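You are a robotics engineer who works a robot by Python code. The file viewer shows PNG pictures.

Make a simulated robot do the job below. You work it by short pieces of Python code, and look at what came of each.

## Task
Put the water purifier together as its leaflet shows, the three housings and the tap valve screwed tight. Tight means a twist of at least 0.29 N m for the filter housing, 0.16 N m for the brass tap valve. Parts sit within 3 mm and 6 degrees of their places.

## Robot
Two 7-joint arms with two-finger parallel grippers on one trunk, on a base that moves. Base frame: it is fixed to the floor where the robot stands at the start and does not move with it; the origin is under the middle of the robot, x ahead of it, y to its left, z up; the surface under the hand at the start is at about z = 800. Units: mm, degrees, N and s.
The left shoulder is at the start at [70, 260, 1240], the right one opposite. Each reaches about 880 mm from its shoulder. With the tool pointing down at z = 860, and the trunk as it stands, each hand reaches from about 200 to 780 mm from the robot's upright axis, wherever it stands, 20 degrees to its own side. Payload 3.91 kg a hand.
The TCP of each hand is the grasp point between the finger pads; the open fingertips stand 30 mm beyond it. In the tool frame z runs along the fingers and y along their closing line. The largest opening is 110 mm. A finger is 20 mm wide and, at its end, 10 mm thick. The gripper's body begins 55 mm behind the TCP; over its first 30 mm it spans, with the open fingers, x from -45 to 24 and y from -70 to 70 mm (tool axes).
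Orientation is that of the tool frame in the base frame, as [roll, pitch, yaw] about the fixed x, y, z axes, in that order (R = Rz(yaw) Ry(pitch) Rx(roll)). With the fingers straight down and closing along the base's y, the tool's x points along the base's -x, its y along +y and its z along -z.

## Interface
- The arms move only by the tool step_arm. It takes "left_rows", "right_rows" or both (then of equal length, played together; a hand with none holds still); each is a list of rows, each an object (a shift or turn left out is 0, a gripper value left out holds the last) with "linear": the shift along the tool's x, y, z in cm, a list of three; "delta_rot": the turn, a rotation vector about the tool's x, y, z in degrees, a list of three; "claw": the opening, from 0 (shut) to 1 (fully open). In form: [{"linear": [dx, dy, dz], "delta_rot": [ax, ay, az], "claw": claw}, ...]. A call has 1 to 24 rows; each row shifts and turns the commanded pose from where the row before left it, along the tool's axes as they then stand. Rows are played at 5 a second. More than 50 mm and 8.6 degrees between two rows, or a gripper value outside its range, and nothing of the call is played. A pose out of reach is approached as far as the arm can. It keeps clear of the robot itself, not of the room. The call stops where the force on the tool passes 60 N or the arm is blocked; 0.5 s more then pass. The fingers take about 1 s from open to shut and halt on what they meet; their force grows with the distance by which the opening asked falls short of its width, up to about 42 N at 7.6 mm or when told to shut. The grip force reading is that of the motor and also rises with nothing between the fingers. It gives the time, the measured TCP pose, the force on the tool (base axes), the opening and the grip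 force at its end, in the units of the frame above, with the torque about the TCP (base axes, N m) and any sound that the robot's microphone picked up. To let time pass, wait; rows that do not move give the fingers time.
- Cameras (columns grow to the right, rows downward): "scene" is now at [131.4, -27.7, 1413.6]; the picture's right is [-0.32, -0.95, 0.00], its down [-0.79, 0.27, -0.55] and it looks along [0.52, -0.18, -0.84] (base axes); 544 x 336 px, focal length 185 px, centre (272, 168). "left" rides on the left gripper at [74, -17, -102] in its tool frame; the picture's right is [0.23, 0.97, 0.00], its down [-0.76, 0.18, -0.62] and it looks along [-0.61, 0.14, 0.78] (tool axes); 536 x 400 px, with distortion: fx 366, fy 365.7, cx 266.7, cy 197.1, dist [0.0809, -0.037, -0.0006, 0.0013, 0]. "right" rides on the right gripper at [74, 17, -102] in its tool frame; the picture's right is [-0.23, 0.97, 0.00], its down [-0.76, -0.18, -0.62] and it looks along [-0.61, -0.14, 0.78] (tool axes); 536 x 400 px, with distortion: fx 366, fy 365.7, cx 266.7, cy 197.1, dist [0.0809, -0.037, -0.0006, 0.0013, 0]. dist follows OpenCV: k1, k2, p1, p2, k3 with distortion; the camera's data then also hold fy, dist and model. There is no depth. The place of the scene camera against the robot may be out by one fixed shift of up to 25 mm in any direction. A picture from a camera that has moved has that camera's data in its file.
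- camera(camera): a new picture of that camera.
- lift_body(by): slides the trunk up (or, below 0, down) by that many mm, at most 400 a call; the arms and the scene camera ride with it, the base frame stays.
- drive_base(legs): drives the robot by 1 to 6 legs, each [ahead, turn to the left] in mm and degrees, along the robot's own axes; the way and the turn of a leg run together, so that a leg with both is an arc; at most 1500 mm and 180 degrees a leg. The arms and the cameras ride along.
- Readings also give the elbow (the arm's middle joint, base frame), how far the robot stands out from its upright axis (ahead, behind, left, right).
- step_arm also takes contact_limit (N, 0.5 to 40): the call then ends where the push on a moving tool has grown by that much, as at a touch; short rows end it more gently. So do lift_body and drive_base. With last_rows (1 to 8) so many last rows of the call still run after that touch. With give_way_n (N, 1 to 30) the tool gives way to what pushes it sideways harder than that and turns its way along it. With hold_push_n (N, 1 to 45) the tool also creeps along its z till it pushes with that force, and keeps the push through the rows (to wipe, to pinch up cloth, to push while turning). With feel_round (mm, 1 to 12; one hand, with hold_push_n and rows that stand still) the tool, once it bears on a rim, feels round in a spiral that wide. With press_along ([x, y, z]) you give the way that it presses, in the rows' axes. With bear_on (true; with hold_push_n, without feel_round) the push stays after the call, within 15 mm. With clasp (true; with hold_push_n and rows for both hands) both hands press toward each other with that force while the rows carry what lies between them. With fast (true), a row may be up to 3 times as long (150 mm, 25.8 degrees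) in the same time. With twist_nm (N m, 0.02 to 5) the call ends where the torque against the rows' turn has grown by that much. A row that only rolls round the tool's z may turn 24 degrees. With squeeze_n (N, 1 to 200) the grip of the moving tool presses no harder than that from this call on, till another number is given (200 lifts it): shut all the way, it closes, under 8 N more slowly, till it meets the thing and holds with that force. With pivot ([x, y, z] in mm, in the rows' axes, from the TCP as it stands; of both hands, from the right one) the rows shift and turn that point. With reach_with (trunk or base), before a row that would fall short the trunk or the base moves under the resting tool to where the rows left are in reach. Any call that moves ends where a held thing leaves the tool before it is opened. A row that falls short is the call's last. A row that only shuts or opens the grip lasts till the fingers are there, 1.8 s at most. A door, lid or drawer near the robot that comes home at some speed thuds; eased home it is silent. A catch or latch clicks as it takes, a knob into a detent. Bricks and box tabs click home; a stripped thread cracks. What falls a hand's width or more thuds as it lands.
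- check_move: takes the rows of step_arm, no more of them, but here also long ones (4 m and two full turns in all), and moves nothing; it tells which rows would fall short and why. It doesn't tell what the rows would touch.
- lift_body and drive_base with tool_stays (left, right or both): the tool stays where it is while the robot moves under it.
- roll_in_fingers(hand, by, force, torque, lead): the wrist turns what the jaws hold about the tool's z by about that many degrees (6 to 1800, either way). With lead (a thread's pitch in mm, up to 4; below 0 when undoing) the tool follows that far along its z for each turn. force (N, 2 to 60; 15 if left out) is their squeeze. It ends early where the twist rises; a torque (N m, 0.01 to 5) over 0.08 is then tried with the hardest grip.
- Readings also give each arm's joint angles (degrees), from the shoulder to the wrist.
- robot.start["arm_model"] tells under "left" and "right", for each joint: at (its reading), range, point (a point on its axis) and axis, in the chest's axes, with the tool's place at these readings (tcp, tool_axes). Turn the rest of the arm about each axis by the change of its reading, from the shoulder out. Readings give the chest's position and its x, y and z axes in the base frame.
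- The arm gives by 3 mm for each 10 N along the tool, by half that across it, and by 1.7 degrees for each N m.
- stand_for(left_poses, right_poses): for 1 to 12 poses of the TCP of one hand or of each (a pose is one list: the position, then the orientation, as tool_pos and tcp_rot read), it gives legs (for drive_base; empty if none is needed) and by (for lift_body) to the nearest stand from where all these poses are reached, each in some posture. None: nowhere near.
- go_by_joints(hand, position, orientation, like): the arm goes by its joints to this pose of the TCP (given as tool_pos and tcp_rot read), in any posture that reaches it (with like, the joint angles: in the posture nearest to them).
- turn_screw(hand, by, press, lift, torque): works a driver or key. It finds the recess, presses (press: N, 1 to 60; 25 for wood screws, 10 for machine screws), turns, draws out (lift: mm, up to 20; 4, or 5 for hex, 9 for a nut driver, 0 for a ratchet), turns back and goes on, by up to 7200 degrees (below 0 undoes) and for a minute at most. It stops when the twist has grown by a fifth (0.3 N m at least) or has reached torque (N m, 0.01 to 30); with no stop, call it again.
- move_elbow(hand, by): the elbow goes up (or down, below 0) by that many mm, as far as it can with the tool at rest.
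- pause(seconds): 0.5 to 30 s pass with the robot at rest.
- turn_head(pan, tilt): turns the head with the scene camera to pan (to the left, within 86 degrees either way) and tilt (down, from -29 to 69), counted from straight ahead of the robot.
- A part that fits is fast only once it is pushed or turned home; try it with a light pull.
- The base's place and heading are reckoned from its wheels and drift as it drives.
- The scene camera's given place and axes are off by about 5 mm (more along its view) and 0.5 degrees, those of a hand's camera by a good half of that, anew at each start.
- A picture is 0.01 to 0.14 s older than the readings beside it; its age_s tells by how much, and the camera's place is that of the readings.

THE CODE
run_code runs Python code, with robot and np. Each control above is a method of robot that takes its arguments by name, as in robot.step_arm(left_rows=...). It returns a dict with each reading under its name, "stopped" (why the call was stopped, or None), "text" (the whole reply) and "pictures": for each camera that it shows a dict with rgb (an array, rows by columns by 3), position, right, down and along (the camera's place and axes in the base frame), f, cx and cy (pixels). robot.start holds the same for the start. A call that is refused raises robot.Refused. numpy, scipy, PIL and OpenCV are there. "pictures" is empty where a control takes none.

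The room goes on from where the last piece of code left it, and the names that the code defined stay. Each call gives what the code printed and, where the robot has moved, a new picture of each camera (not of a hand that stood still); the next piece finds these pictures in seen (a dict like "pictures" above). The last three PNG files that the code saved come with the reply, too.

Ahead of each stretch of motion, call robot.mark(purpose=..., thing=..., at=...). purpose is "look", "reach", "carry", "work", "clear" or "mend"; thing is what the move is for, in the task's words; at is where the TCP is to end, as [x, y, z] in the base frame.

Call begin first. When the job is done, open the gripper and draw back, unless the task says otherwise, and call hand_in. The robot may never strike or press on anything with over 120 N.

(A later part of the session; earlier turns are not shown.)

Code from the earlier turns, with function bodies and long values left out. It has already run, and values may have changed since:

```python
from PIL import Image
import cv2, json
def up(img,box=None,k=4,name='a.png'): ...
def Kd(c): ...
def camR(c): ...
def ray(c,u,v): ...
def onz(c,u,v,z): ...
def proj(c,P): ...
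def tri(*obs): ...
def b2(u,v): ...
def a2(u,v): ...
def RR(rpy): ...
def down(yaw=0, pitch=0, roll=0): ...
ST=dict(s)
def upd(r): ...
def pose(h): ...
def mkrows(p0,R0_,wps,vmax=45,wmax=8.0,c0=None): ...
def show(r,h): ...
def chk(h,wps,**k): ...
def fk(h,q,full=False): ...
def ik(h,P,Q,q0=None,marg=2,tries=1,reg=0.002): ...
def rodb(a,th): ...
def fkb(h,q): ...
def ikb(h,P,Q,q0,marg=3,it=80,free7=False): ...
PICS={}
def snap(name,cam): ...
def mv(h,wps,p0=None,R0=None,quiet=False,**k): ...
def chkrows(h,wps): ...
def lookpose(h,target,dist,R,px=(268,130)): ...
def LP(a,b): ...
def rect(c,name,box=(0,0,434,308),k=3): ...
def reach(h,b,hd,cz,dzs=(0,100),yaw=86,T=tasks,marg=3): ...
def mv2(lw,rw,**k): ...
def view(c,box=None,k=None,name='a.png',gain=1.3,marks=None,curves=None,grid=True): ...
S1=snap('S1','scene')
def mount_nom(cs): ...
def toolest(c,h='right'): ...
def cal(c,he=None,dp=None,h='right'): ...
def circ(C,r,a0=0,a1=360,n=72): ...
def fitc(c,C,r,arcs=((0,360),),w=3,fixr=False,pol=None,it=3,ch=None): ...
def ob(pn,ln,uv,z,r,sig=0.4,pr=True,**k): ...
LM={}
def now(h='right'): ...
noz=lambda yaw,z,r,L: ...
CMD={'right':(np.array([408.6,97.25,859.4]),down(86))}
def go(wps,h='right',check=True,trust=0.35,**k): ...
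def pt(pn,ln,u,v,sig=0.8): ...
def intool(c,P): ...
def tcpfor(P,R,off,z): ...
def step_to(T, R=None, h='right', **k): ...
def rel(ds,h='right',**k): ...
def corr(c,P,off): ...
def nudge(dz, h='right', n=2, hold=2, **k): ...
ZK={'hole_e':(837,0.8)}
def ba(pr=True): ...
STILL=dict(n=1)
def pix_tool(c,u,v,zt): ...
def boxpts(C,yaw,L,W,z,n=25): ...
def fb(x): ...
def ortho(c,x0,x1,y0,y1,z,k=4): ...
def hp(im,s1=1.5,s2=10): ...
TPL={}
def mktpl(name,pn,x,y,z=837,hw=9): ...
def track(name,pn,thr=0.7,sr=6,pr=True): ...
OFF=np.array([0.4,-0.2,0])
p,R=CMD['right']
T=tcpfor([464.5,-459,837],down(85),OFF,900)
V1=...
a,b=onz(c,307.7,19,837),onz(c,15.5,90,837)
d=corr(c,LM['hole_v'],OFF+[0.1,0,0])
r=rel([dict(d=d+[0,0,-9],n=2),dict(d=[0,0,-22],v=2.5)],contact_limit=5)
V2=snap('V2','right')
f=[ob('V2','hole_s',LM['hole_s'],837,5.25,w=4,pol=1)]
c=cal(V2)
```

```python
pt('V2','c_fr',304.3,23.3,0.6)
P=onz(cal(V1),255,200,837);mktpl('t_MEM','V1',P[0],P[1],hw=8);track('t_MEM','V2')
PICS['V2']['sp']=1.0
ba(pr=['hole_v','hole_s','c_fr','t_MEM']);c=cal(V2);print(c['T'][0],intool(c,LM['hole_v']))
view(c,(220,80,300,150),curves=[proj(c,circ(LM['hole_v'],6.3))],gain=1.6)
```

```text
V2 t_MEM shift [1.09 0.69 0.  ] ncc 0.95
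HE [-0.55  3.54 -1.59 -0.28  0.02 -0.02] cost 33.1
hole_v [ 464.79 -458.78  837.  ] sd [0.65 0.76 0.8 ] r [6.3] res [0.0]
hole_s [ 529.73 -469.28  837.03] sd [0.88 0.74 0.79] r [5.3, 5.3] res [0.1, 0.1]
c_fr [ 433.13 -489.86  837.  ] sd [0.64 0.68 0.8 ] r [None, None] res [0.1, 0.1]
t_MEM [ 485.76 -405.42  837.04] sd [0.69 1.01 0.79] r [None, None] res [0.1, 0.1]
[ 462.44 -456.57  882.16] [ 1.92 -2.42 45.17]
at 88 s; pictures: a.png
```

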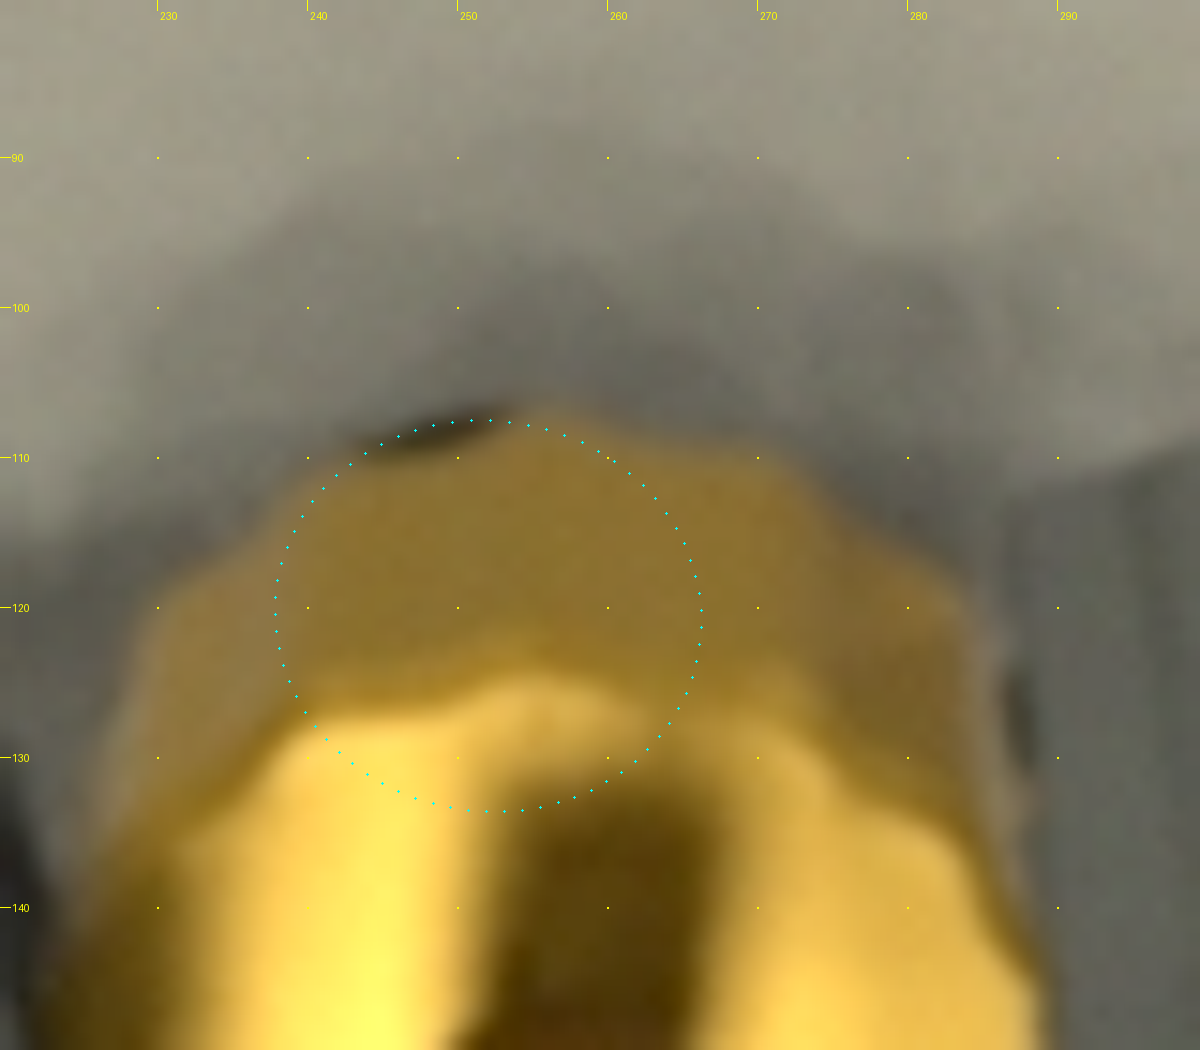

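```python
def relocate(pn,circles=(),pts=(),sp=1.0,pr=[]):
    c=snap(pn,'right');c['sp']=sp;fs=[]
    for a in circles:
        ln,r_,kw=a
        fs.append(ob(pn,ln,LM[ln],LM[ln][2],r_,**kw))
    for t in TPL: track(t,pn)
    ba(pr=pr);return cal(c),fs
HS=('hole_s',5.3,dict(w=4,pol=1))
d=corr(c,LM['hole_v'],OFF);print(d)
r=rel([dict(d=d*0.5+[0,0,1.5],n=1),dict(d=d*0.5,n=1),dict(n=1)],trust=0)
c,fs=relocate('V3',[HS]);print(c['T'][0],intool(c,LM['hole_v']))
```

```text
[ 2.09 -1.7   0.  ]
t 89.0 stop: None | right pos [466.1, -459.0, 883.2] rot [-179.8, -0.1, -94.9] F [0.6, -0.1, -0.8] M [0.01, 0.02, 0.02] open 26.6 gf 41.9 J [88.6, 90.9, -123.2, 106.9, -56.4, -9.7, 38.5]
   err [ 1.36 -0.03 -1.75] [-0.03 -0.07 -0.06]
V3 hole_s [ 529.46 -469.1   837.03] r 5.33 rms 0.12 n 90 [121.68 141.34]
V3 t_MEM shift [-0.05 -0.08  0.  ] ncc 0.98
HE [-0.54  3.54 -1.6  -0.28  0.02 -0.02] cost 33.3
[ 466.33 -458.84  883.18] [-0.04  1.73 46.17]
at 89 s; pictures: scene, right
```

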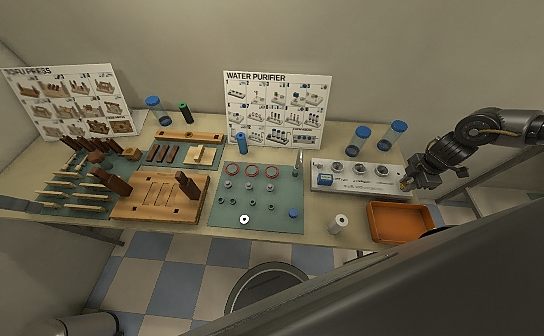

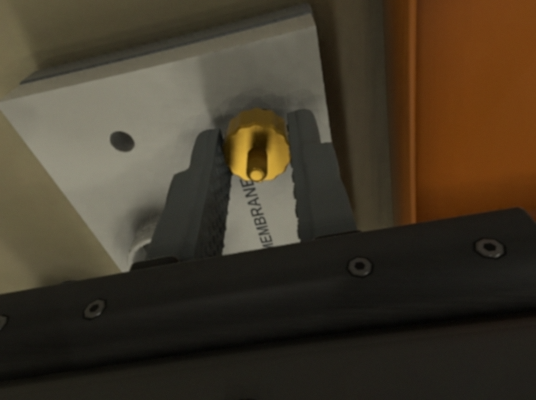

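```python
d=corr(c,LM['hole_v'],OFF);print(d)
r=rel([dict(d=d*0.9,n=1),dict(n=3)],trust=0)
c,fs=relocate('V4',[HS]);print(c['T'][0],intool(c,LM['hole_v']))
```

```text
[-1.88  0.61  0.  ]
t 89.9 stop: None | right pos [464.5, -457.4, 883.8] rot [-179.8, -0.1, -94.9] F [-0.3, 0.4, -1.1] M [-0.01, -0.02, 0.02] open 26.6 gf 41.7 J [88.5, 91.1, -123.1, 107.5, -56.5, -10.0, 38.7]
   err [ 0.84  0.49 -0.81] [-0.01 -0.   -0.05]
V4 hole_s [ 529.68 -469.09  837.03] r 5.34 rms 0.01 n 90 [116.16 139.88]
V4 t_MEM shift [0.05 0.27 0.  ] ncc 0.99
HE [-0.54  3.54 -1.6  -0.28  0.02 -0.02] cost 33.3
[ 464.17 -457.62  883.67] [ 0.95 -0.58 46.68]
at 90 s; pictures: scene
```

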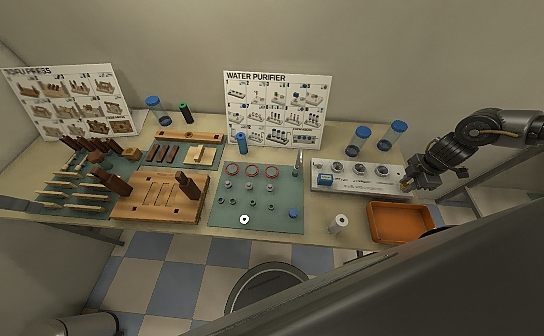

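```python
d=corr(c,LM['hole_v'],OFF)*0.6
r=rel([dict(d=d,n=1),dict(d=[0,0,-13],v=1.6)],contact_limit=5,trust=0)
c,fs=relocate('V5',[HS]);print(c['T'][0],intool(c,LM['hole_v']))
view(c,(180,60,340,200),gain=1.6)
```

```text
t 91.3 stop: stopped in row 5 (right hand): the force on the tool changed by as much as was asked; the commanded pose now lies on the row's line, as far along as the tool got | right pos [464.3, -458.0, 882.1] rot [-179.8, -0.1, -94.9] F [0.7, -0.8, -0.4] M [-0.01, -0.01, -0.01] open 26.6 gf 41.9 J [88.0, 90.9, -123.3, 107.3, -55.9, -10.1, 38.6]
    ["stopped in row 5 (right hand): the force on the tool changed by as much as was asked; the commanded pose now lies on the row's line, as far along as the tool got"]
V5 hole_s [ 530.04 -469.12  837.02] r 5.36 rms 0.00 n 90 [114.02 143.31]
V5 t_MEM shift [0.42 0.18 0.  ] ncc 0.98
HE [-0.54  3.55 -1.59 -0.27  0.02 -0.02] cost 33.4
[ 463.88 -457.85  881.11] [ 0.7  -0.9  44.11]
at 91 s; pictures: scene, a.png
```

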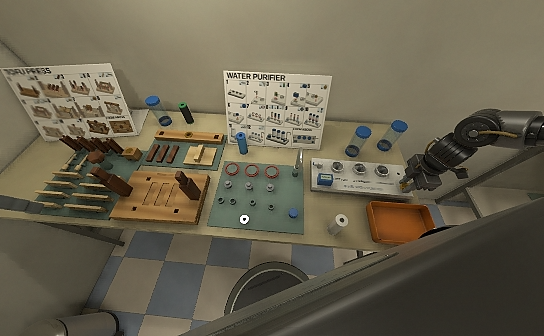

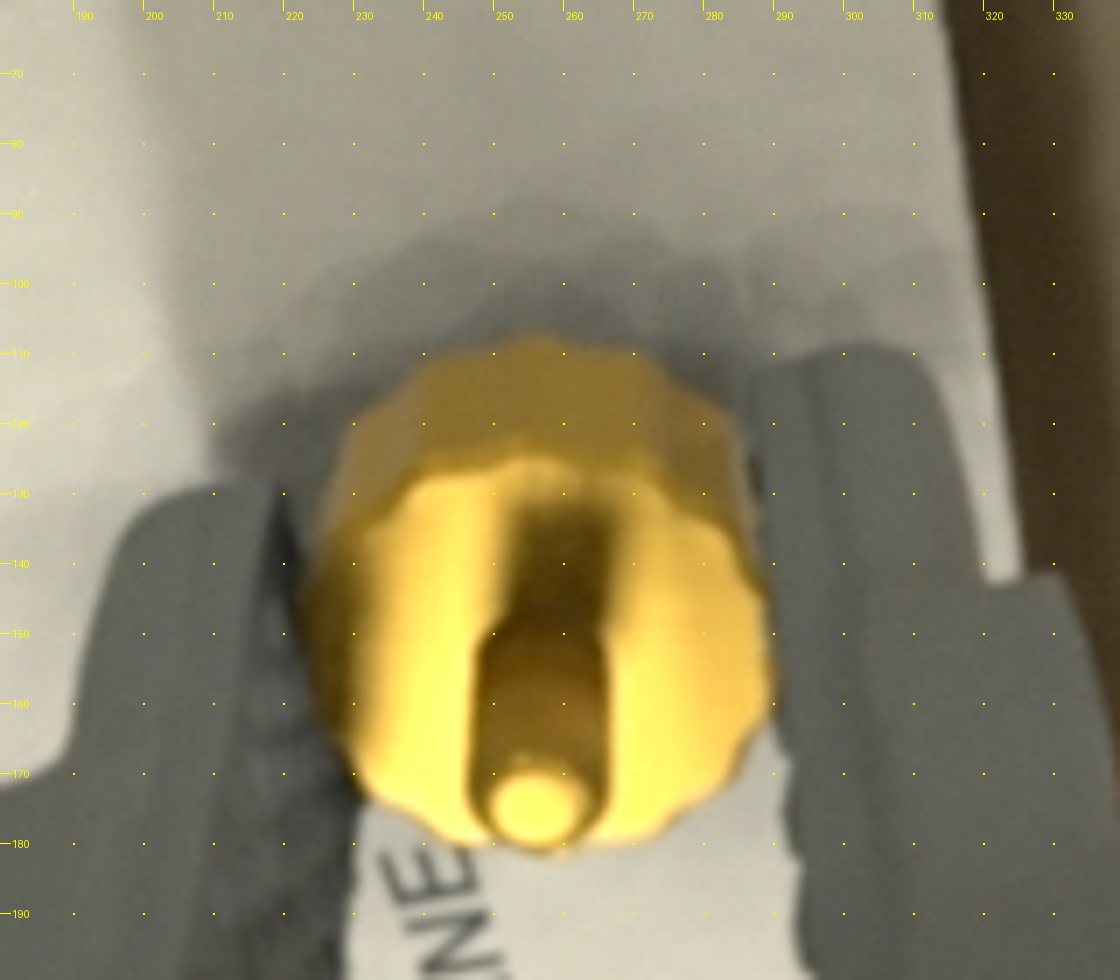

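```python
def extra(r): 
    e=[l for l in r['text'].split('\n') if not l.startswith(('time_s','left_','right_','trunk','robot x','stands','chest','head','left joints'))]
    print('   ',e)
Z={'linear':[0,0,0]}
r=upd(robot.step_arm(right_rows=[Z]*3,hold_push_n=8,feel_round=2));show(r,'right');extra(r)
CMD['right']=now()
c,fs=relocate('V6',[HS]);print(c['T'][0],intool(c,LM['hole_v']))
view(c,(180,60,340,200),gain=1.6)
```

```text
t 108.9 stop: None | right pos [464.2, -458.1, 876.9] rot [-179.7, -0.2, -96.0] F [5.7, -3.0, 8.4] M [-0.01, 0.08, 0.03] open 26.6 gf 41.8 J [81.7, 90.4, -118.2, 106.6, -54.6, -10.0, 39.4]
    ["right joints allow a turn about the tool's z of: [130.0, -210.0]", 'the right tool went since the first touch: [0.7, -0.2, -0.2]']
V6 hole_s [ 529.52 -469.8   837.02] r 5.33 rms 0.02 n 90 [114.04 151.1 ]
V6 t_MEM shift [ 0.01 -0.56  0.  ] ncc 0.98
HE [-0.54  3.56 -1.6  -0.27  0.02 -0.02] cost 33.7
[ 464.39 -458.46  876.87] [ 0.1  -0.34 39.87]
at 109 s; pictures: scene, right, a.png
```

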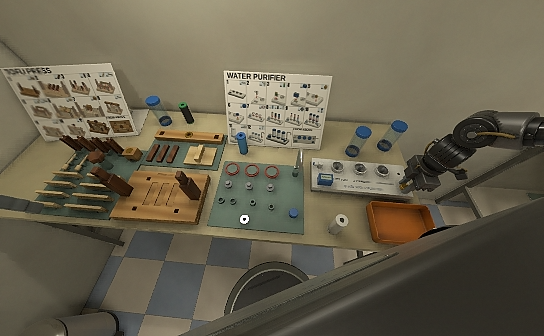

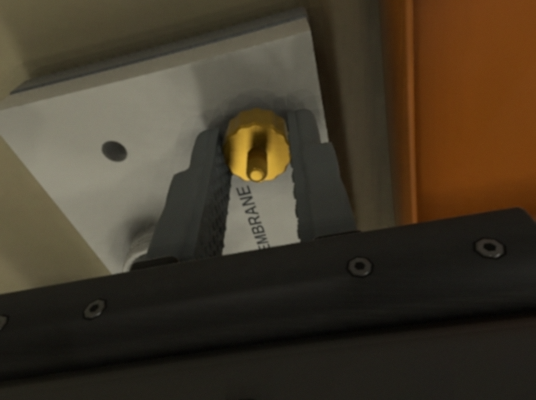

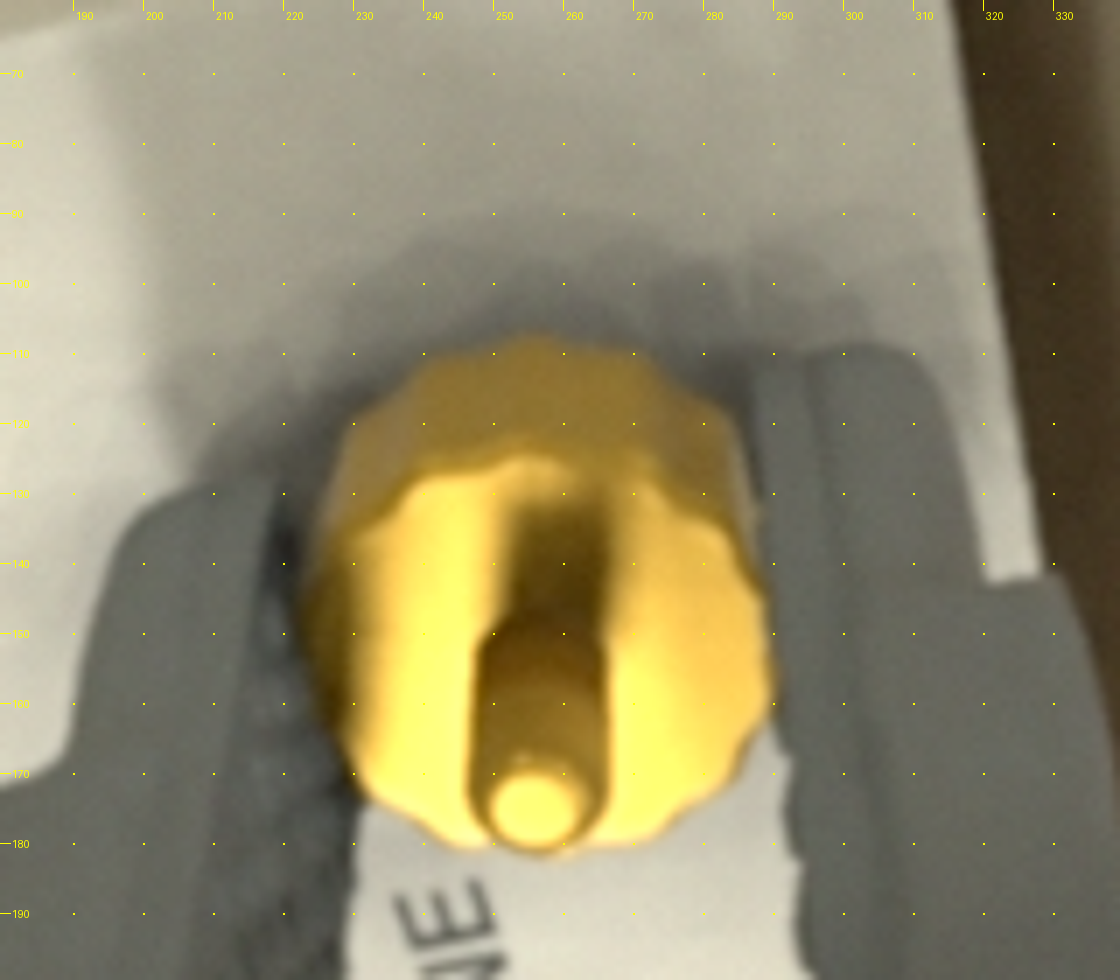

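```python
def raw(rows,h='right',**k):
    r=upd(robot.step_arm(**{h+'_rows':rows},**k));show(r,h);extra(r);return r
def lin(dw,h='right'):
    return [float(x) for x in pose(h)[1].inv().apply(dw)/10]
r=raw([{'linear':lin([0.7,-0.3,0])}]+[Z]*2)
r=raw([{'delta_rot':[0,0,20]}]*6+[Z]*2,twist_nm=0.15)
```

```text
t 109.6 stop: None | right pos [464.2, -458.1, 876.9] rot [-179.7, -0.2, -95.3] F [4.2, -1.2, 8.9] M [0.0, 0.18, -0.03] open 26.6 gf 41.4 J [81.7, 90.4, -118.1, 106.6, -54.7, -10.0, 38.7]
    ["right joints allow a turn about the tool's z of: [130.0, -210.0]"]
t 111.3 stop: None | right pos [464.5, -460.1, 877.4] rot [179.9, 0.3, 144.9] F [4.9, -4.1, 7.6] M [-0.2, -0.11, 0.0] open 26.6 gf 41.6 J [74.5, 90.5, -111.2, 106.4, -54.3, -9.9, 158.2]
    ["right joints allow a turn about the tool's z of: [10.0, -330.0]"]
at 111 s; pictures: scene, right
```

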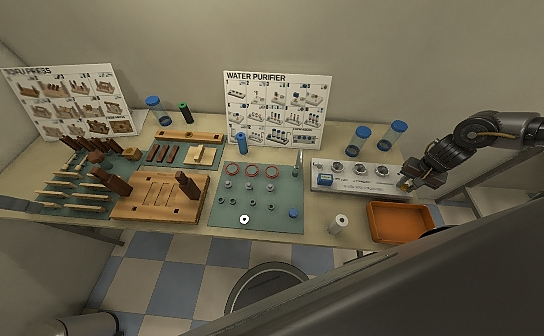

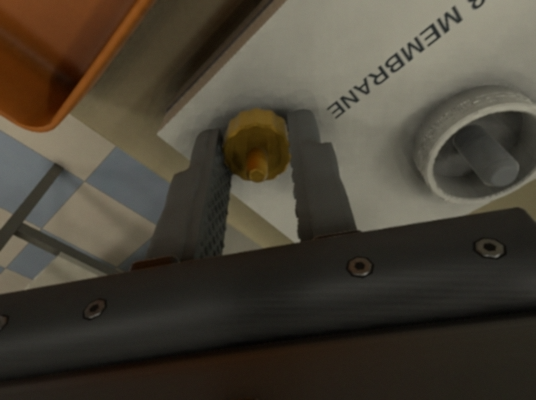

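```python
c,fs=relocate('V7',[]);print(c['T'][0],intool(c,LM['hole_v']))
r=raw([{'linear':lin([0.6,-0.3,2.2])}]+[Z]*2)
r=upd(robot.roll_in_fingers(hand='right',by=360,force=15,torque=0.22,lead=1.5));show(r,'right');extra(r)
V8=snap('V8','right');c=cal(V8);print(c['T'][0]);view(c,(0,0,536,270),k=2,gain=1.6)
```

```text
V7 t_MEM shift [ 0.35 -1.81  0.  ] ncc 0.94
HE [-0.47  3.57 -1.6  -0.28  0.04 -0.01] cost 34.5
[ 464.76 -459.06  876.29] [ 0.21 -0.01 39.29]
t 112.0 stop: None | right pos [464.5, -460.0, 877.4] rot [179.9, 0.3, 144.9] F [4.3, -1.0, 2.8] M [0.0, 0.02, -0.01] open 26.6 gf 41.6 J [74.5, 90.5, -111.1, 106.5, -54.3, -9.9, 158.2]
    ["right joints allow a turn about the tool's z of: [10.0, -330.0]"]
t 147.3 stop: None | right pos [463.8, -458.8, 875.8] rot [179.9, 0.9, -35.2] F [-0.5, 0.5, 0.2] M [-0.01, 0.0, 0.0] open 42.2 gf 0.0 J [37.0, 90.2, -73.9, 105.8, -54.4, -8.6, -21.9]
    ['fingers rolled: 360.0', 'strokes: 4']
[ 462.95 -458.82  876.01]
at 147 s; pictures: scene, right, a.png
```

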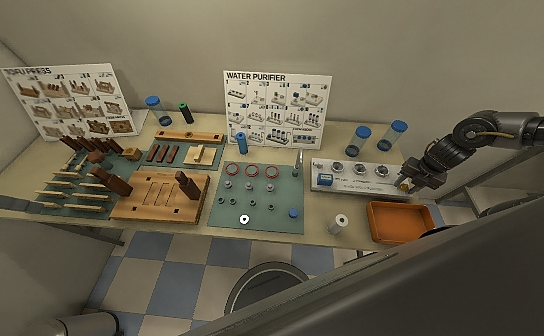

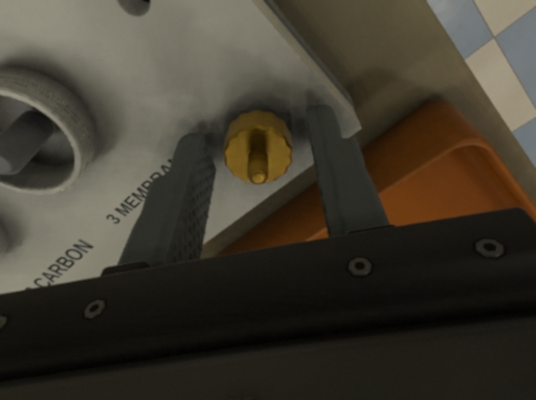

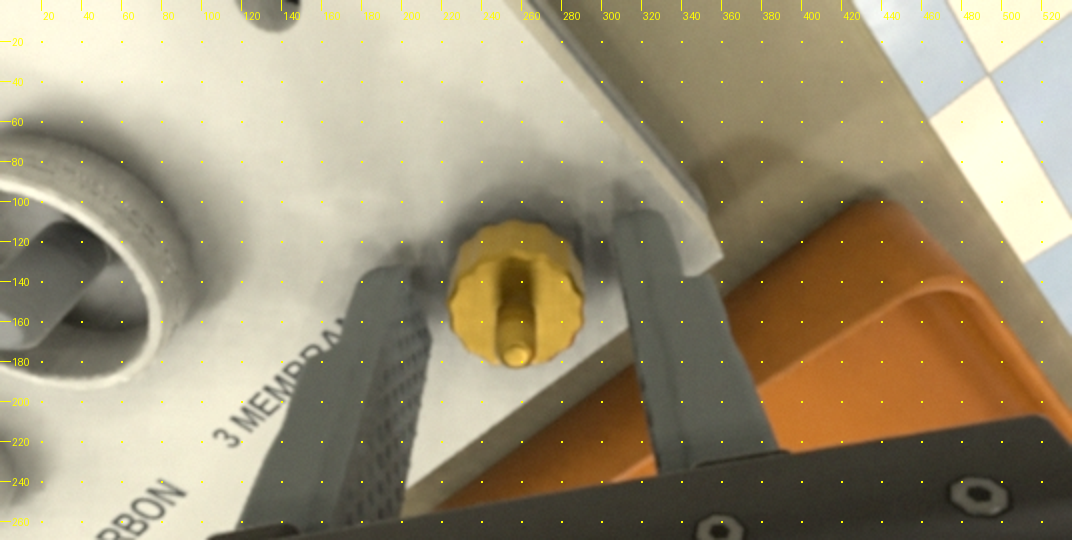

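```python
print(ST['right_elbow'])
V8['sp']=1.0;pt('V8','c_fr',360.7,127.7,0.6)
P=onz(cal(V1),268,235,837);mktpl('t_3M','V1',P[0],P[1],hw=8)
for pn in ['V7','V8']:
    for t in TPL: track(t,pn)
pt('V7','c_fr',157,134,0.8)
ba(pr=['hole_v','c_fr'])
def axis_z(c,uv,xy):
    o,rr=ray(c,*uv);t=((np.array(xy[:2])-o[:2])@rr[:2])/(rr[:2]@rr[:2]);P=o+t*rr;return P[2],np.linalg.norm(P[:2]-xy[:2])
def valve_h(pn):
    c=cal(PICS[pn]);p,R=c['T']
    g=fitc(c,p+R.apply([0,0,5.8]),2.5,w=5,pol=-1,ch=[1,.5,0]);print(pn,'tool',p,'top uv',g['uv'],g['r'],'z',axis_z(c,g['uv'],LM['hole_v']),'hole in tool',intool(c,LM['hole_v']));return g
for pn in ['V6','V7','V8']: g=valve_h(pn)
view(cal(V8),(210,90,310,200),curves=[g['pts']],gain=1.6)
```

```text
[310.7, -564.7, 1279.6]
V7 t_MEM shift [ 0.   -0.01  0.  ] ncc 0.95
V8 t_3M shift [-2.83  2.32  0.  ] ncc 0.80
HE [-0.43  3.57 -1.59 -0.3   0.05 -0.01] cost 37.9
hole_v [ 464.57 -459.01  837.  ] sd [0.47 0.59 0.8 ] r [6.3] res [0.0]
c_fr [ 432.97 -490.    837.1 ] sd [0.45 0.46 0.56] r [None, None, None, None] res [0.0, 0.1, 0.2, 0.2]
V6 tool [ 464.26 -458.45  876.8 ] top uv [255.83 175.2 ] 2.120790823670987 z (np.float64(871.911170928685), np.float64(0.12115971106911483)) hole in tool [ 0.38 -0.23 39.8 ]
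V7 tool [ 464.43 -459.19  876.57] top uv [255.6  173.78] 2.4684863061081317 z (np.float64(870.3387833855918), np.float64(0.6587614101314597)) hole in tool [ 0.22  0.19 39.57]
V8 tool [ 465.07 -459.85  874.99] top uv [257.85 178.04] 2.0347603763131863 z (np.float64(870.0258532126935), np.float64(0.5927254963836451)) hole in tool [-0.31 -0.5  37.99]
at 147 s; pictures: a.png
```

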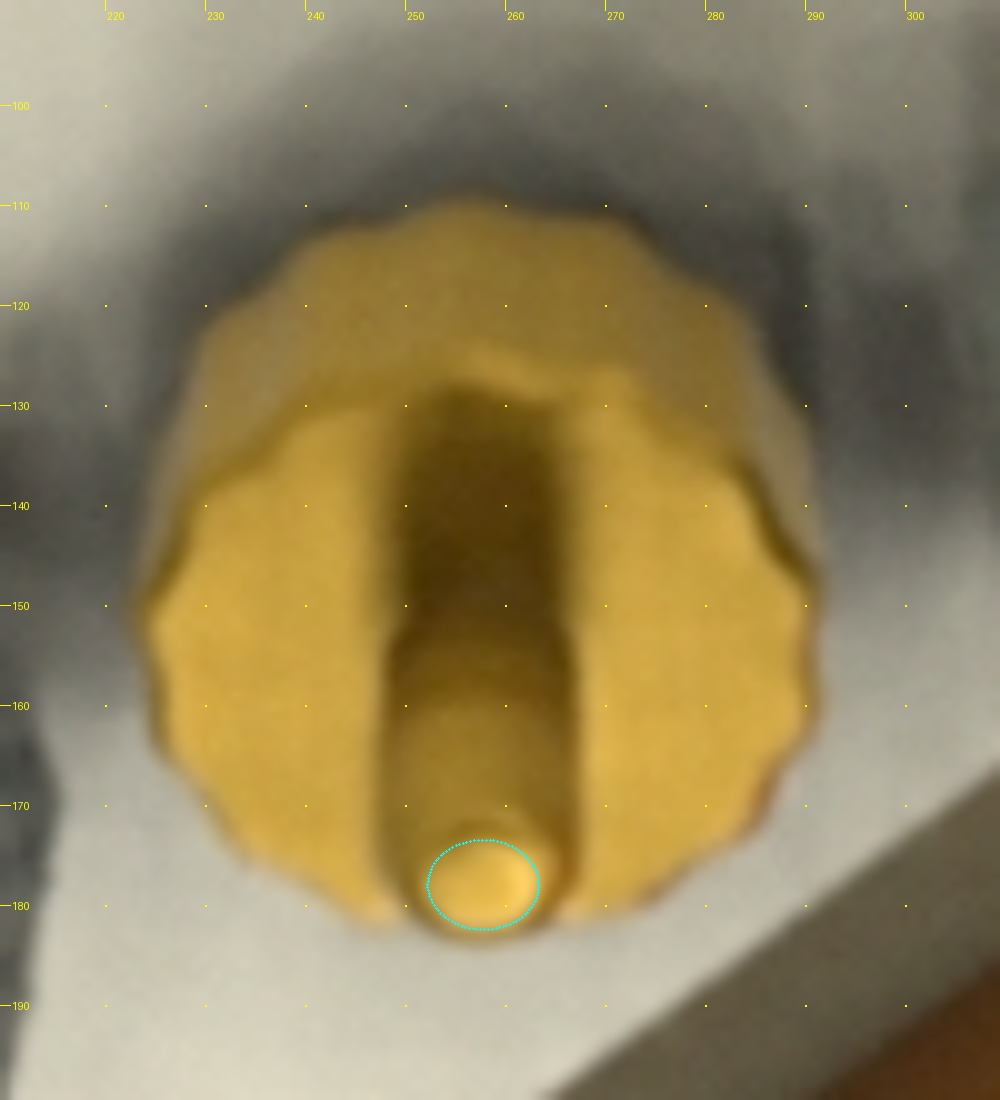

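```python
c=cal(V8);p,R=c['T'];print(R.as_euler('xyz',degrees=True),ST['right_tcp_rot'])
Rm=pose('right')[1];yaw=np.degrees(np.arctan2(*(-Rm.as_matrix()[1::-1,0])));print(yaw)
def rollrows(deg,lead=0,per=23):
    n=int(np.ceil(abs(deg)/per));return [{'linear':[0,0,lead*deg/360/n/10],'delta_rot':[0,0,deg/n]} for i in range(n)]
# square the hand on the valve's axis, swing back open, grip, and turn
fix=mkrows(p,Rm,[dict(p=[LM['hole_v'][0],LM['hole_v'][1],p[2]],R=down(yaw),n=1,c=36)])
r=raw(fix+rollrows(-138)+[Z])
r=raw([{'claw':0}]+[Z],squeeze_n=15)
r=raw(rollrows(320,1.5)+[Z]*2,twist_nm=0.08)
```

```text
[179.86   0.88 -35.1 ] [179.9, 0.9, -35.2]
144.8
t 149.2 stop: None | right pos [462.5, -457.7, 873.4] rot [179.6, 0.4, 103.0] F [0.3, -0.2, -0.3] M [0.02, -0.01, 0.0] open 36.4 gf 0.0 J [32.8, 90.3, -70.4, 107.1, -53.4, -10.6, -159.2]
    ["right joints allow a turn about the tool's z of: [330.0, -10.0]"]
t 150.7 stop: None | right pos [462.4, -457.8, 873.9] rot [179.7, 0.4, 103.0] F [-0.2, -0.9, 0.5] M [0.01, 0.0, -0.03] open 27.4 gf 12.1 J [32.9, 90.3, -70.3, 107.1, -53.6, -10.5, -159.2]
    ["right joints allow a turn about the tool's z of: [330.0, -10.0]"]
t 154.4 stop: None | right pos [460.5, -458.5, 873.4] rot [-179.6, 0.0, 142.5] F [-3.9, 1.3, 0.7] M [0.1, 0.11, 0.01] open 27.4 gf 12.2 J [26.1, 90.0, -63.5, 106.5, -54.2, -10.0, 161.1]
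    ["right joints allow a turn about the tool's z of: [10.0, -330.0]"]
at 154 s; pictures: scene, right
```

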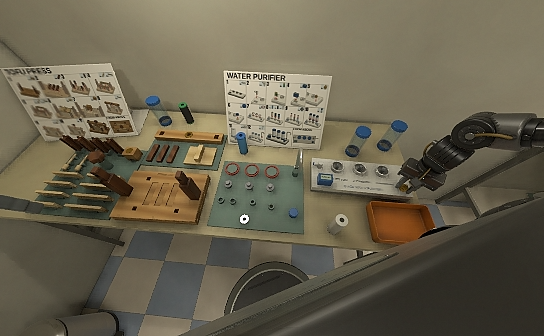

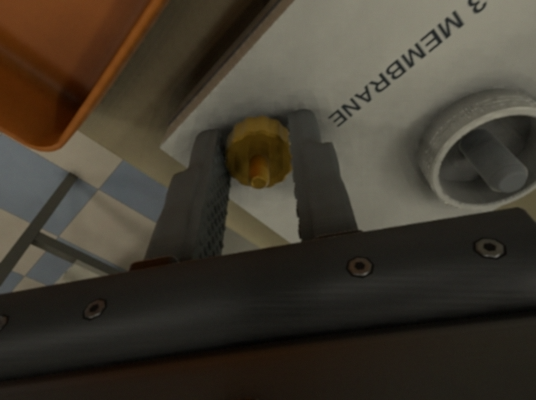

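```python
V9=snap('V9','right');S2=snap('S2','scene')
def rawcal(c): return cal(c,dp=np.zeros(6))
ims=[]
for pn in ['V1','V7','V8','V9']:
    c=rawcal(PICS[pn]);print(pn,c['T'][0])
for pn,uv in [('V1',(307.7,19)),('V7',(157,134)),('V8',(360.7,127.7)),('V9',(160,147))]: print(pn,onz(rawcal(PICS[pn]),*uv,837))
a=[ortho(rawcal(PICS[pn]),370,560,-530,-360,837,k=3) for pn in ['V7','V9']]
Image.fromarray(np.clip(np.concatenate(a,1)*1.6,0,255).astype(np.uint8)).save('a.png')
a=[cv2.resize(x['rgb'][150:215,300:430],None,fx=8,fy=8,interpolation=cv2.INTER_CUBIC) for x in (S1,S2)]
Image.fromarray(np.concatenate(a,0)).save('b.png')
```

```text
V1 [ 464.29 -459.96  900.26]
V7 [ 464.93 -460.    876.41]
V8 [ 462.95 -458.82  876.01]
V9 [ 461.57 -458.45  872.71]
V1 [ 432.87 -489.99  837.  ]
V7 [ 433.54 -490.74  837.  ]
V8 [ 430.13 -488.68  837.  ]
V9 [ 432.32 -490.71  837.  ]
at 154 s; pictures: a.png, b.png
```

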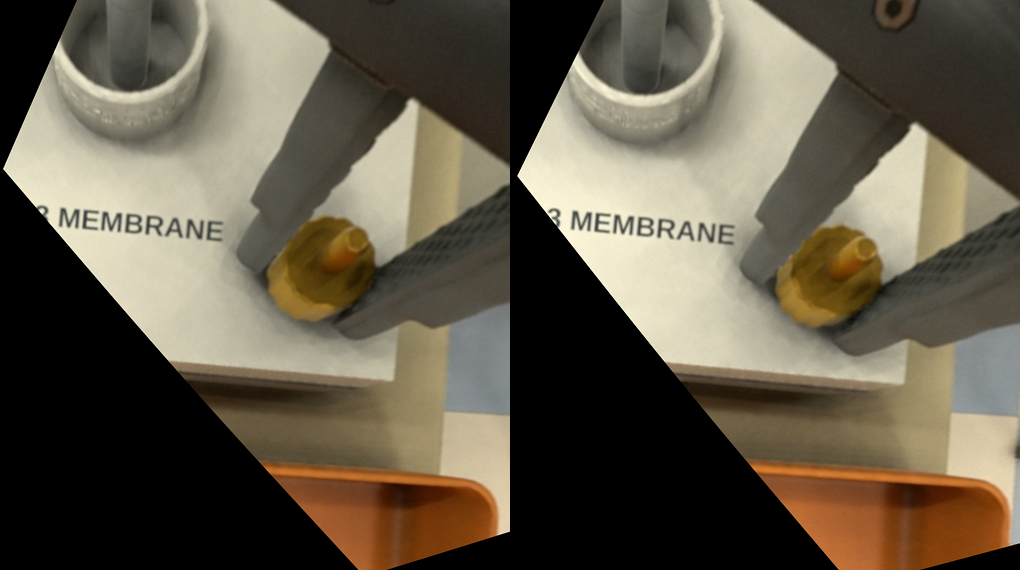

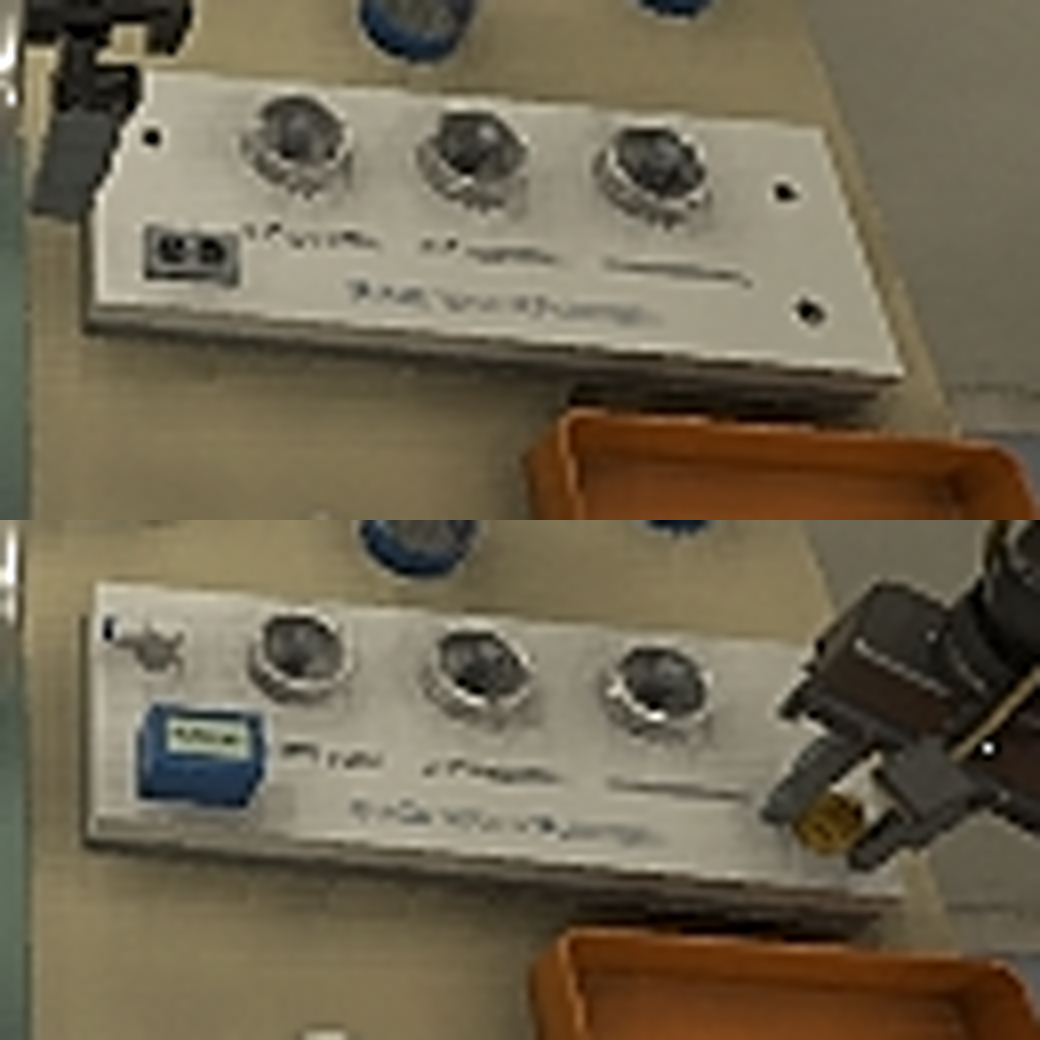

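```python
V9['sp']=1.0;pt('V9','c_fr',160,147,0.8)
for t in TPL: track(t,'V9')
ba(pr=[]);g=valve_h('V9')
r=raw([{'claw':36/110},Z]+rollrows(-322)+[Z]*2)
c,fs=relocate('V10',[]);view(c,(0,0,536,270),k=2,gain=1.6);g=valve_h('V10')
```

```text
V9 t_MEM shift [-0.63 -1.4   0.  ] ncc 0.93
HE [-0.42  3.62 -1.58 -0.3   0.06 -0.01] cost 38.9
V9 tool [ 461.96 -457.53  873.07] top uv [257.61 169.5 ] 3.985476263339417 z (np.float64(859.7899211178137), np.float64(0.8411474240377722)) hole in tool [-2.95  0.52 36.07]
t 158.8 stop: None | right pos [463.2, -457.9, 873.8] rot [179.6, 0.5, 105.1] F [-0.9, 0.1, -0.4] M [-0.02, 0.01, 0.0] open 36.2 gf 0.1 J [20.0, 90.2, -57.7, 106.8, -53.1, -10.6, -161.4]
    ["right joints allow a turn about the tool's z of: [330.0, -10.0]"]
HE [-0.42  3.62 -1.58 -0.3   0.06 -0.01] cost 38.9
V10 tool [ 463.52 -458.59  873.43] top uv [256.07 175.51] 0.679429175364388 z (np.float64(867.3876089440138), np.float64(1.0967873532869135)) hole in tool [-0.42  0.48 36.44]
at 159 s; pictures: scene, right, a.png
```

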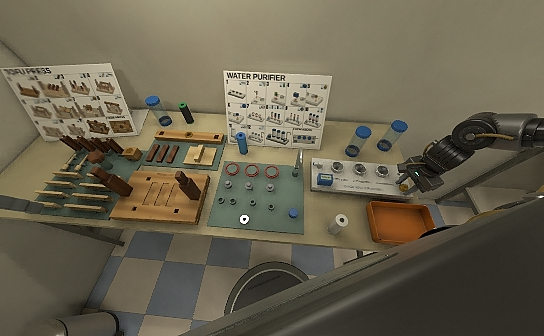

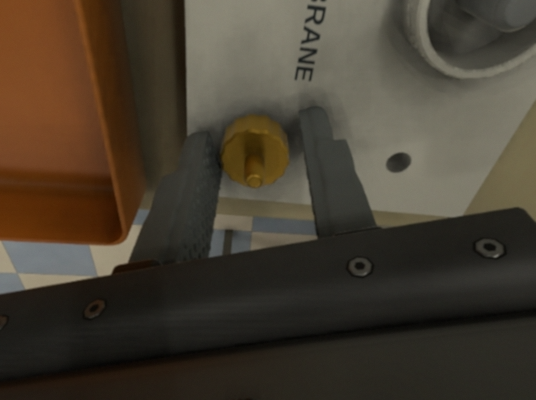

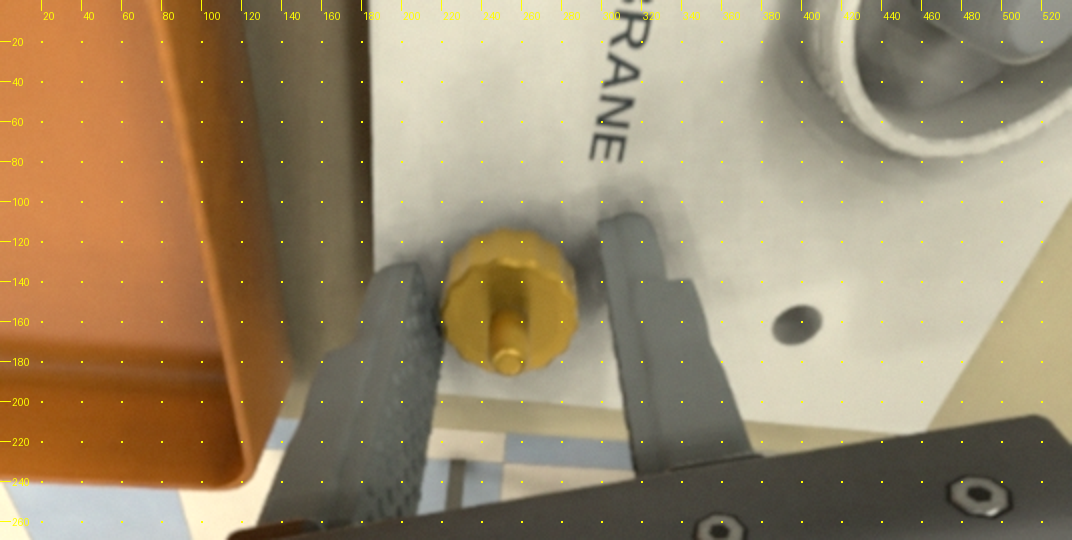

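```python
ob('V10','hole_s',(398,161.5),837,5.3,w=3,pol=1)
P=onz(cal(PICS['V7']),346,103,837);mktpl('t_NE','V7',P[0],P[1],hw=7)
for pn in ['V9','V10']: track('t_NE',pn)
ba(pr=['hole_s','hole_v'])
def valve_h(pn,uv):
    c=cal(PICS[pn]);p,R=c['T'];print(pn,'tool',p,'z',axis_z(c,uv,LM['hole_v']),'hole in tool',intool(c,LM['hole_v']))
valve_h('V6',(255.8,175));valve_h('V8',(257.8,178));valve_h('V10',(253.7,180.3))
c=cal(PICS['V10']);H=LM['hole_v']
view(c,(205,100,305,200),gain=1.6,curves=[proj(c,circ([H[0],H[1],z],r_)) for z,r_ in[(867.5,2.5),(854,12.9),(840,12.9)]])
```

```text
V10 hole_s [ 527.48 -472.08  837.  ] r 5.35 rms 0.11 n 90 [398.01 162.31]
V9 t_NE shift [-0.04 -0.04  0.  ] ncc 0.99
V10 t_NE shift [-1.77 -1.59  0.  ] ncc 0.98
HE [-0.34  3.7  -1.52 -0.31  0.06 -0.01] cost 41.3
hole_v [ 464.22 -459.33  837.  ] sd [0.43 0.56 0.8 ] r [6.3] res [0.0]
hole_s [ 528.53 -470.1   837.65] sd [0.52 0.4  0.47] r [5.3, 5.3, 5.3, 5.3, 5.3, 5.3, 5.3] res [0.1, 0.1, 0.1, 0.0, 0.0, 0.1, 0.1]
V6 tool [ 464.13 -458.58  876.71] z (np.float64(871.7731279208213), np.float64(0.08189056970293067)) hole in tool [ 0.59 -0.03 39.72]
V8 tool [ 464.69 -459.89  874.88] z (np.float64(869.9304487553261), np.float64(0.5236355090364796)) hole in tool [-0.13 -0.28 37.88]
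V10 tool [ 464.93 -457.39  873.18] z (np.float64(867.9881726380105), np.float64(0.23046216688699434)) hole in tool [-1.35 -1.48 36.18]
at 159 s; pictures: a.png
```

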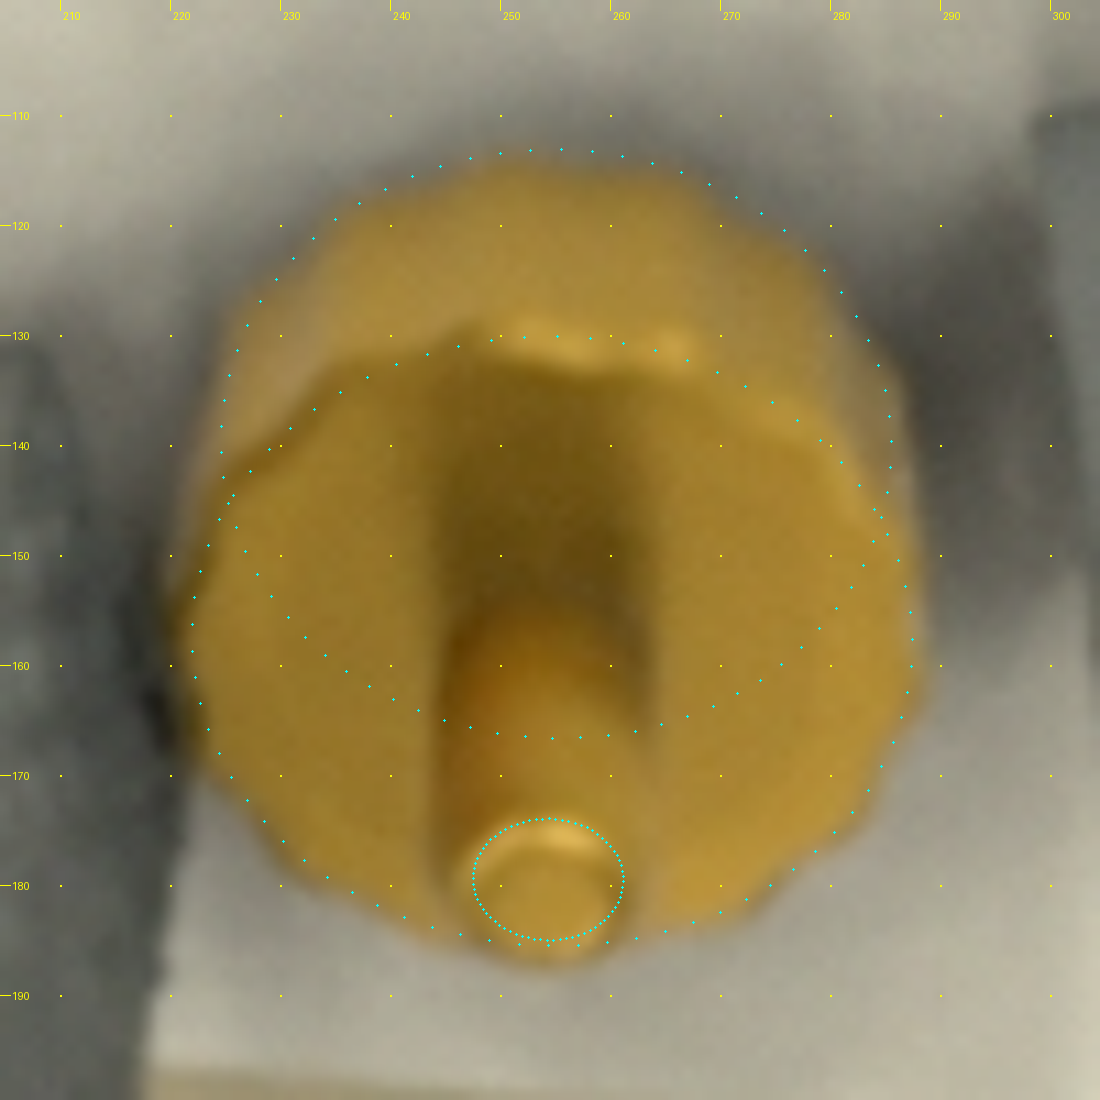

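```python
r=raw([{'linear':[-0.13,-0.14,0]},{'claw':0},Z])
r=raw(rollrows(322,1.7)+[Z]*2,twist_nm=0.08)
if not r['stopped']:
    r=raw([{'claw':36/110},Z]+rollrows(-322)+[Z]*2)
c,fs=relocate('V11',[HS]);view(c,(205,100,305,200),gain=1.6,curves=[proj(c,circ([H[0],H[1],z],r_)) for z,r_ in[(866.5,2.5),(852.7,12.9),(838.7,12.9)]]);print(c['T'][0],intool(c,LM['hole_v']))
```

```text
t 160.3 stop: None | right pos [461.6, -459.3, 874.5] rot [179.6, 0.4, 105.0] F [2.0, 0.7, 0.6] M [0.03, 0.03, 0.01] open 27.5 gf 12.3 J [19.7, 90.6, -58.0, 107.1, -52.6, -10.5, -161.3]
    ["right joints allow a turn about the tool's z of: [330.0, -10.0]"]
t 163.6 stop: None | right pos [461.7, -458.6, 871.7] rot [-179.9, 0.2, 142.3] F [1.0, 3.4, 0.2] M [0.02, 0.05, 0.07] open 27.5 gf 12.1 J [16.2, 90.2, -54.2, 106.4, -53.1, -10.0, 161.0]
    ["right joints allow a turn about the tool's z of: [10.0, -330.0]"]
t 167.6 stop: None | right pos [463.0, -459.9, 872.7] rot [179.7, 0.2, 105.1] F [0.0, 0.4, -0.8] M [-0.01, 0.04, 0.01] open 36.0 gf 0.0 J [12.1, 90.5, -50.5, 106.6, -52.3, -10.0, -161.8]
    ["right joints allow a turn about the tool's z of: [330.0, -10.0]"]
V11 hole_s [ 527.7  -471.45  837.65] r 5.31 rms 0.12 n 90 [401.76 160.45]
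V11 t_NE shift [-0.68 -1.35  0.  ] ncc 0.98
HE [-0.28  3.69 -1.49 -0.33  0.06 -0.01] cost 42.3
[ 463.71 -459.27  872.77] [-0.12  0.13 35.78]
at 168 s; pictures: scene, a.png
```

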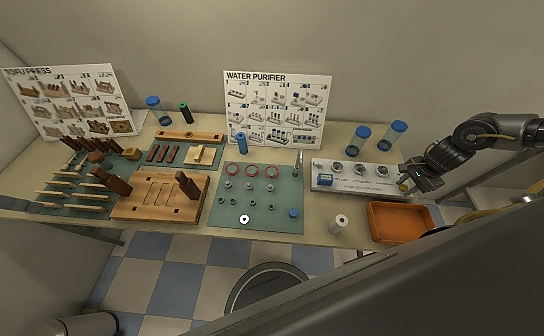

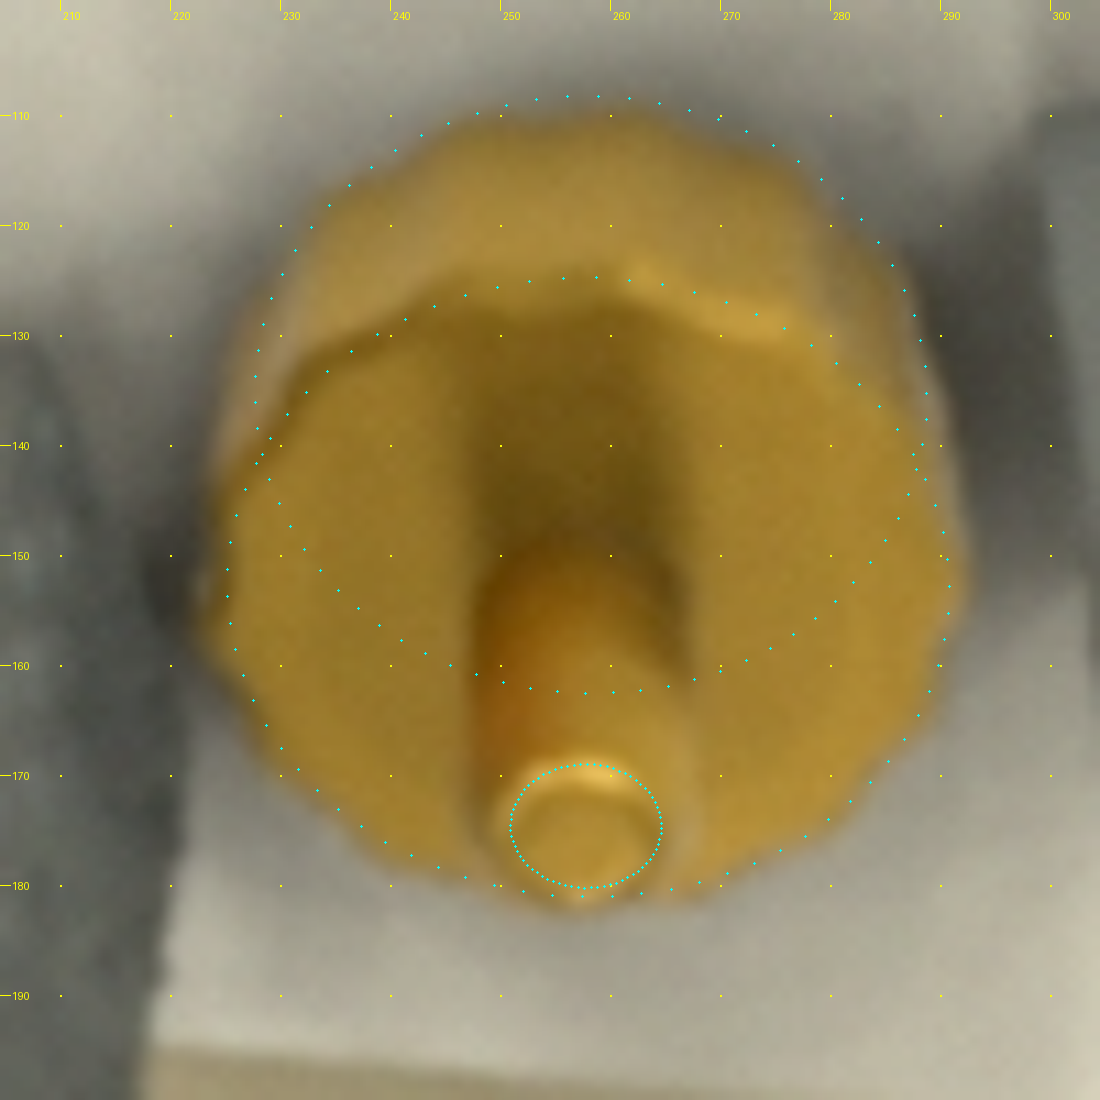

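```python
r=upd(robot.roll_in_fingers(hand='right',by=720,force=15,torque=0.22,lead=1.6));show(r,'right');extra(r)
c,fs=relocate('V12',[]);view(c,(0,0,536,270),k=2,gain=1.6)
```

```text
t 201.8 stop: the twist at the wrist rose to the torque asked for | right pos [461.5, -459.9, 869.5] rot [-179.8, -0.3, -64.1] F [0.1, 0.8, -0.4] M [0.02, 0.0, 0.03] open 42.6 gf 0.1 J [7.9, 90.1, -46.2, 106.2, -52.7, -10.2, 7.2]
    ['fingers rolled: 312.0', 'strokes: 5', 'stopped: the twist at the wrist rose to the torque asked for']
HE [-0.28  3.69 -1.49 -0.33  0.06 -0.01] cost 42.3
at 202 s; pictures: scene, right, a.png
```

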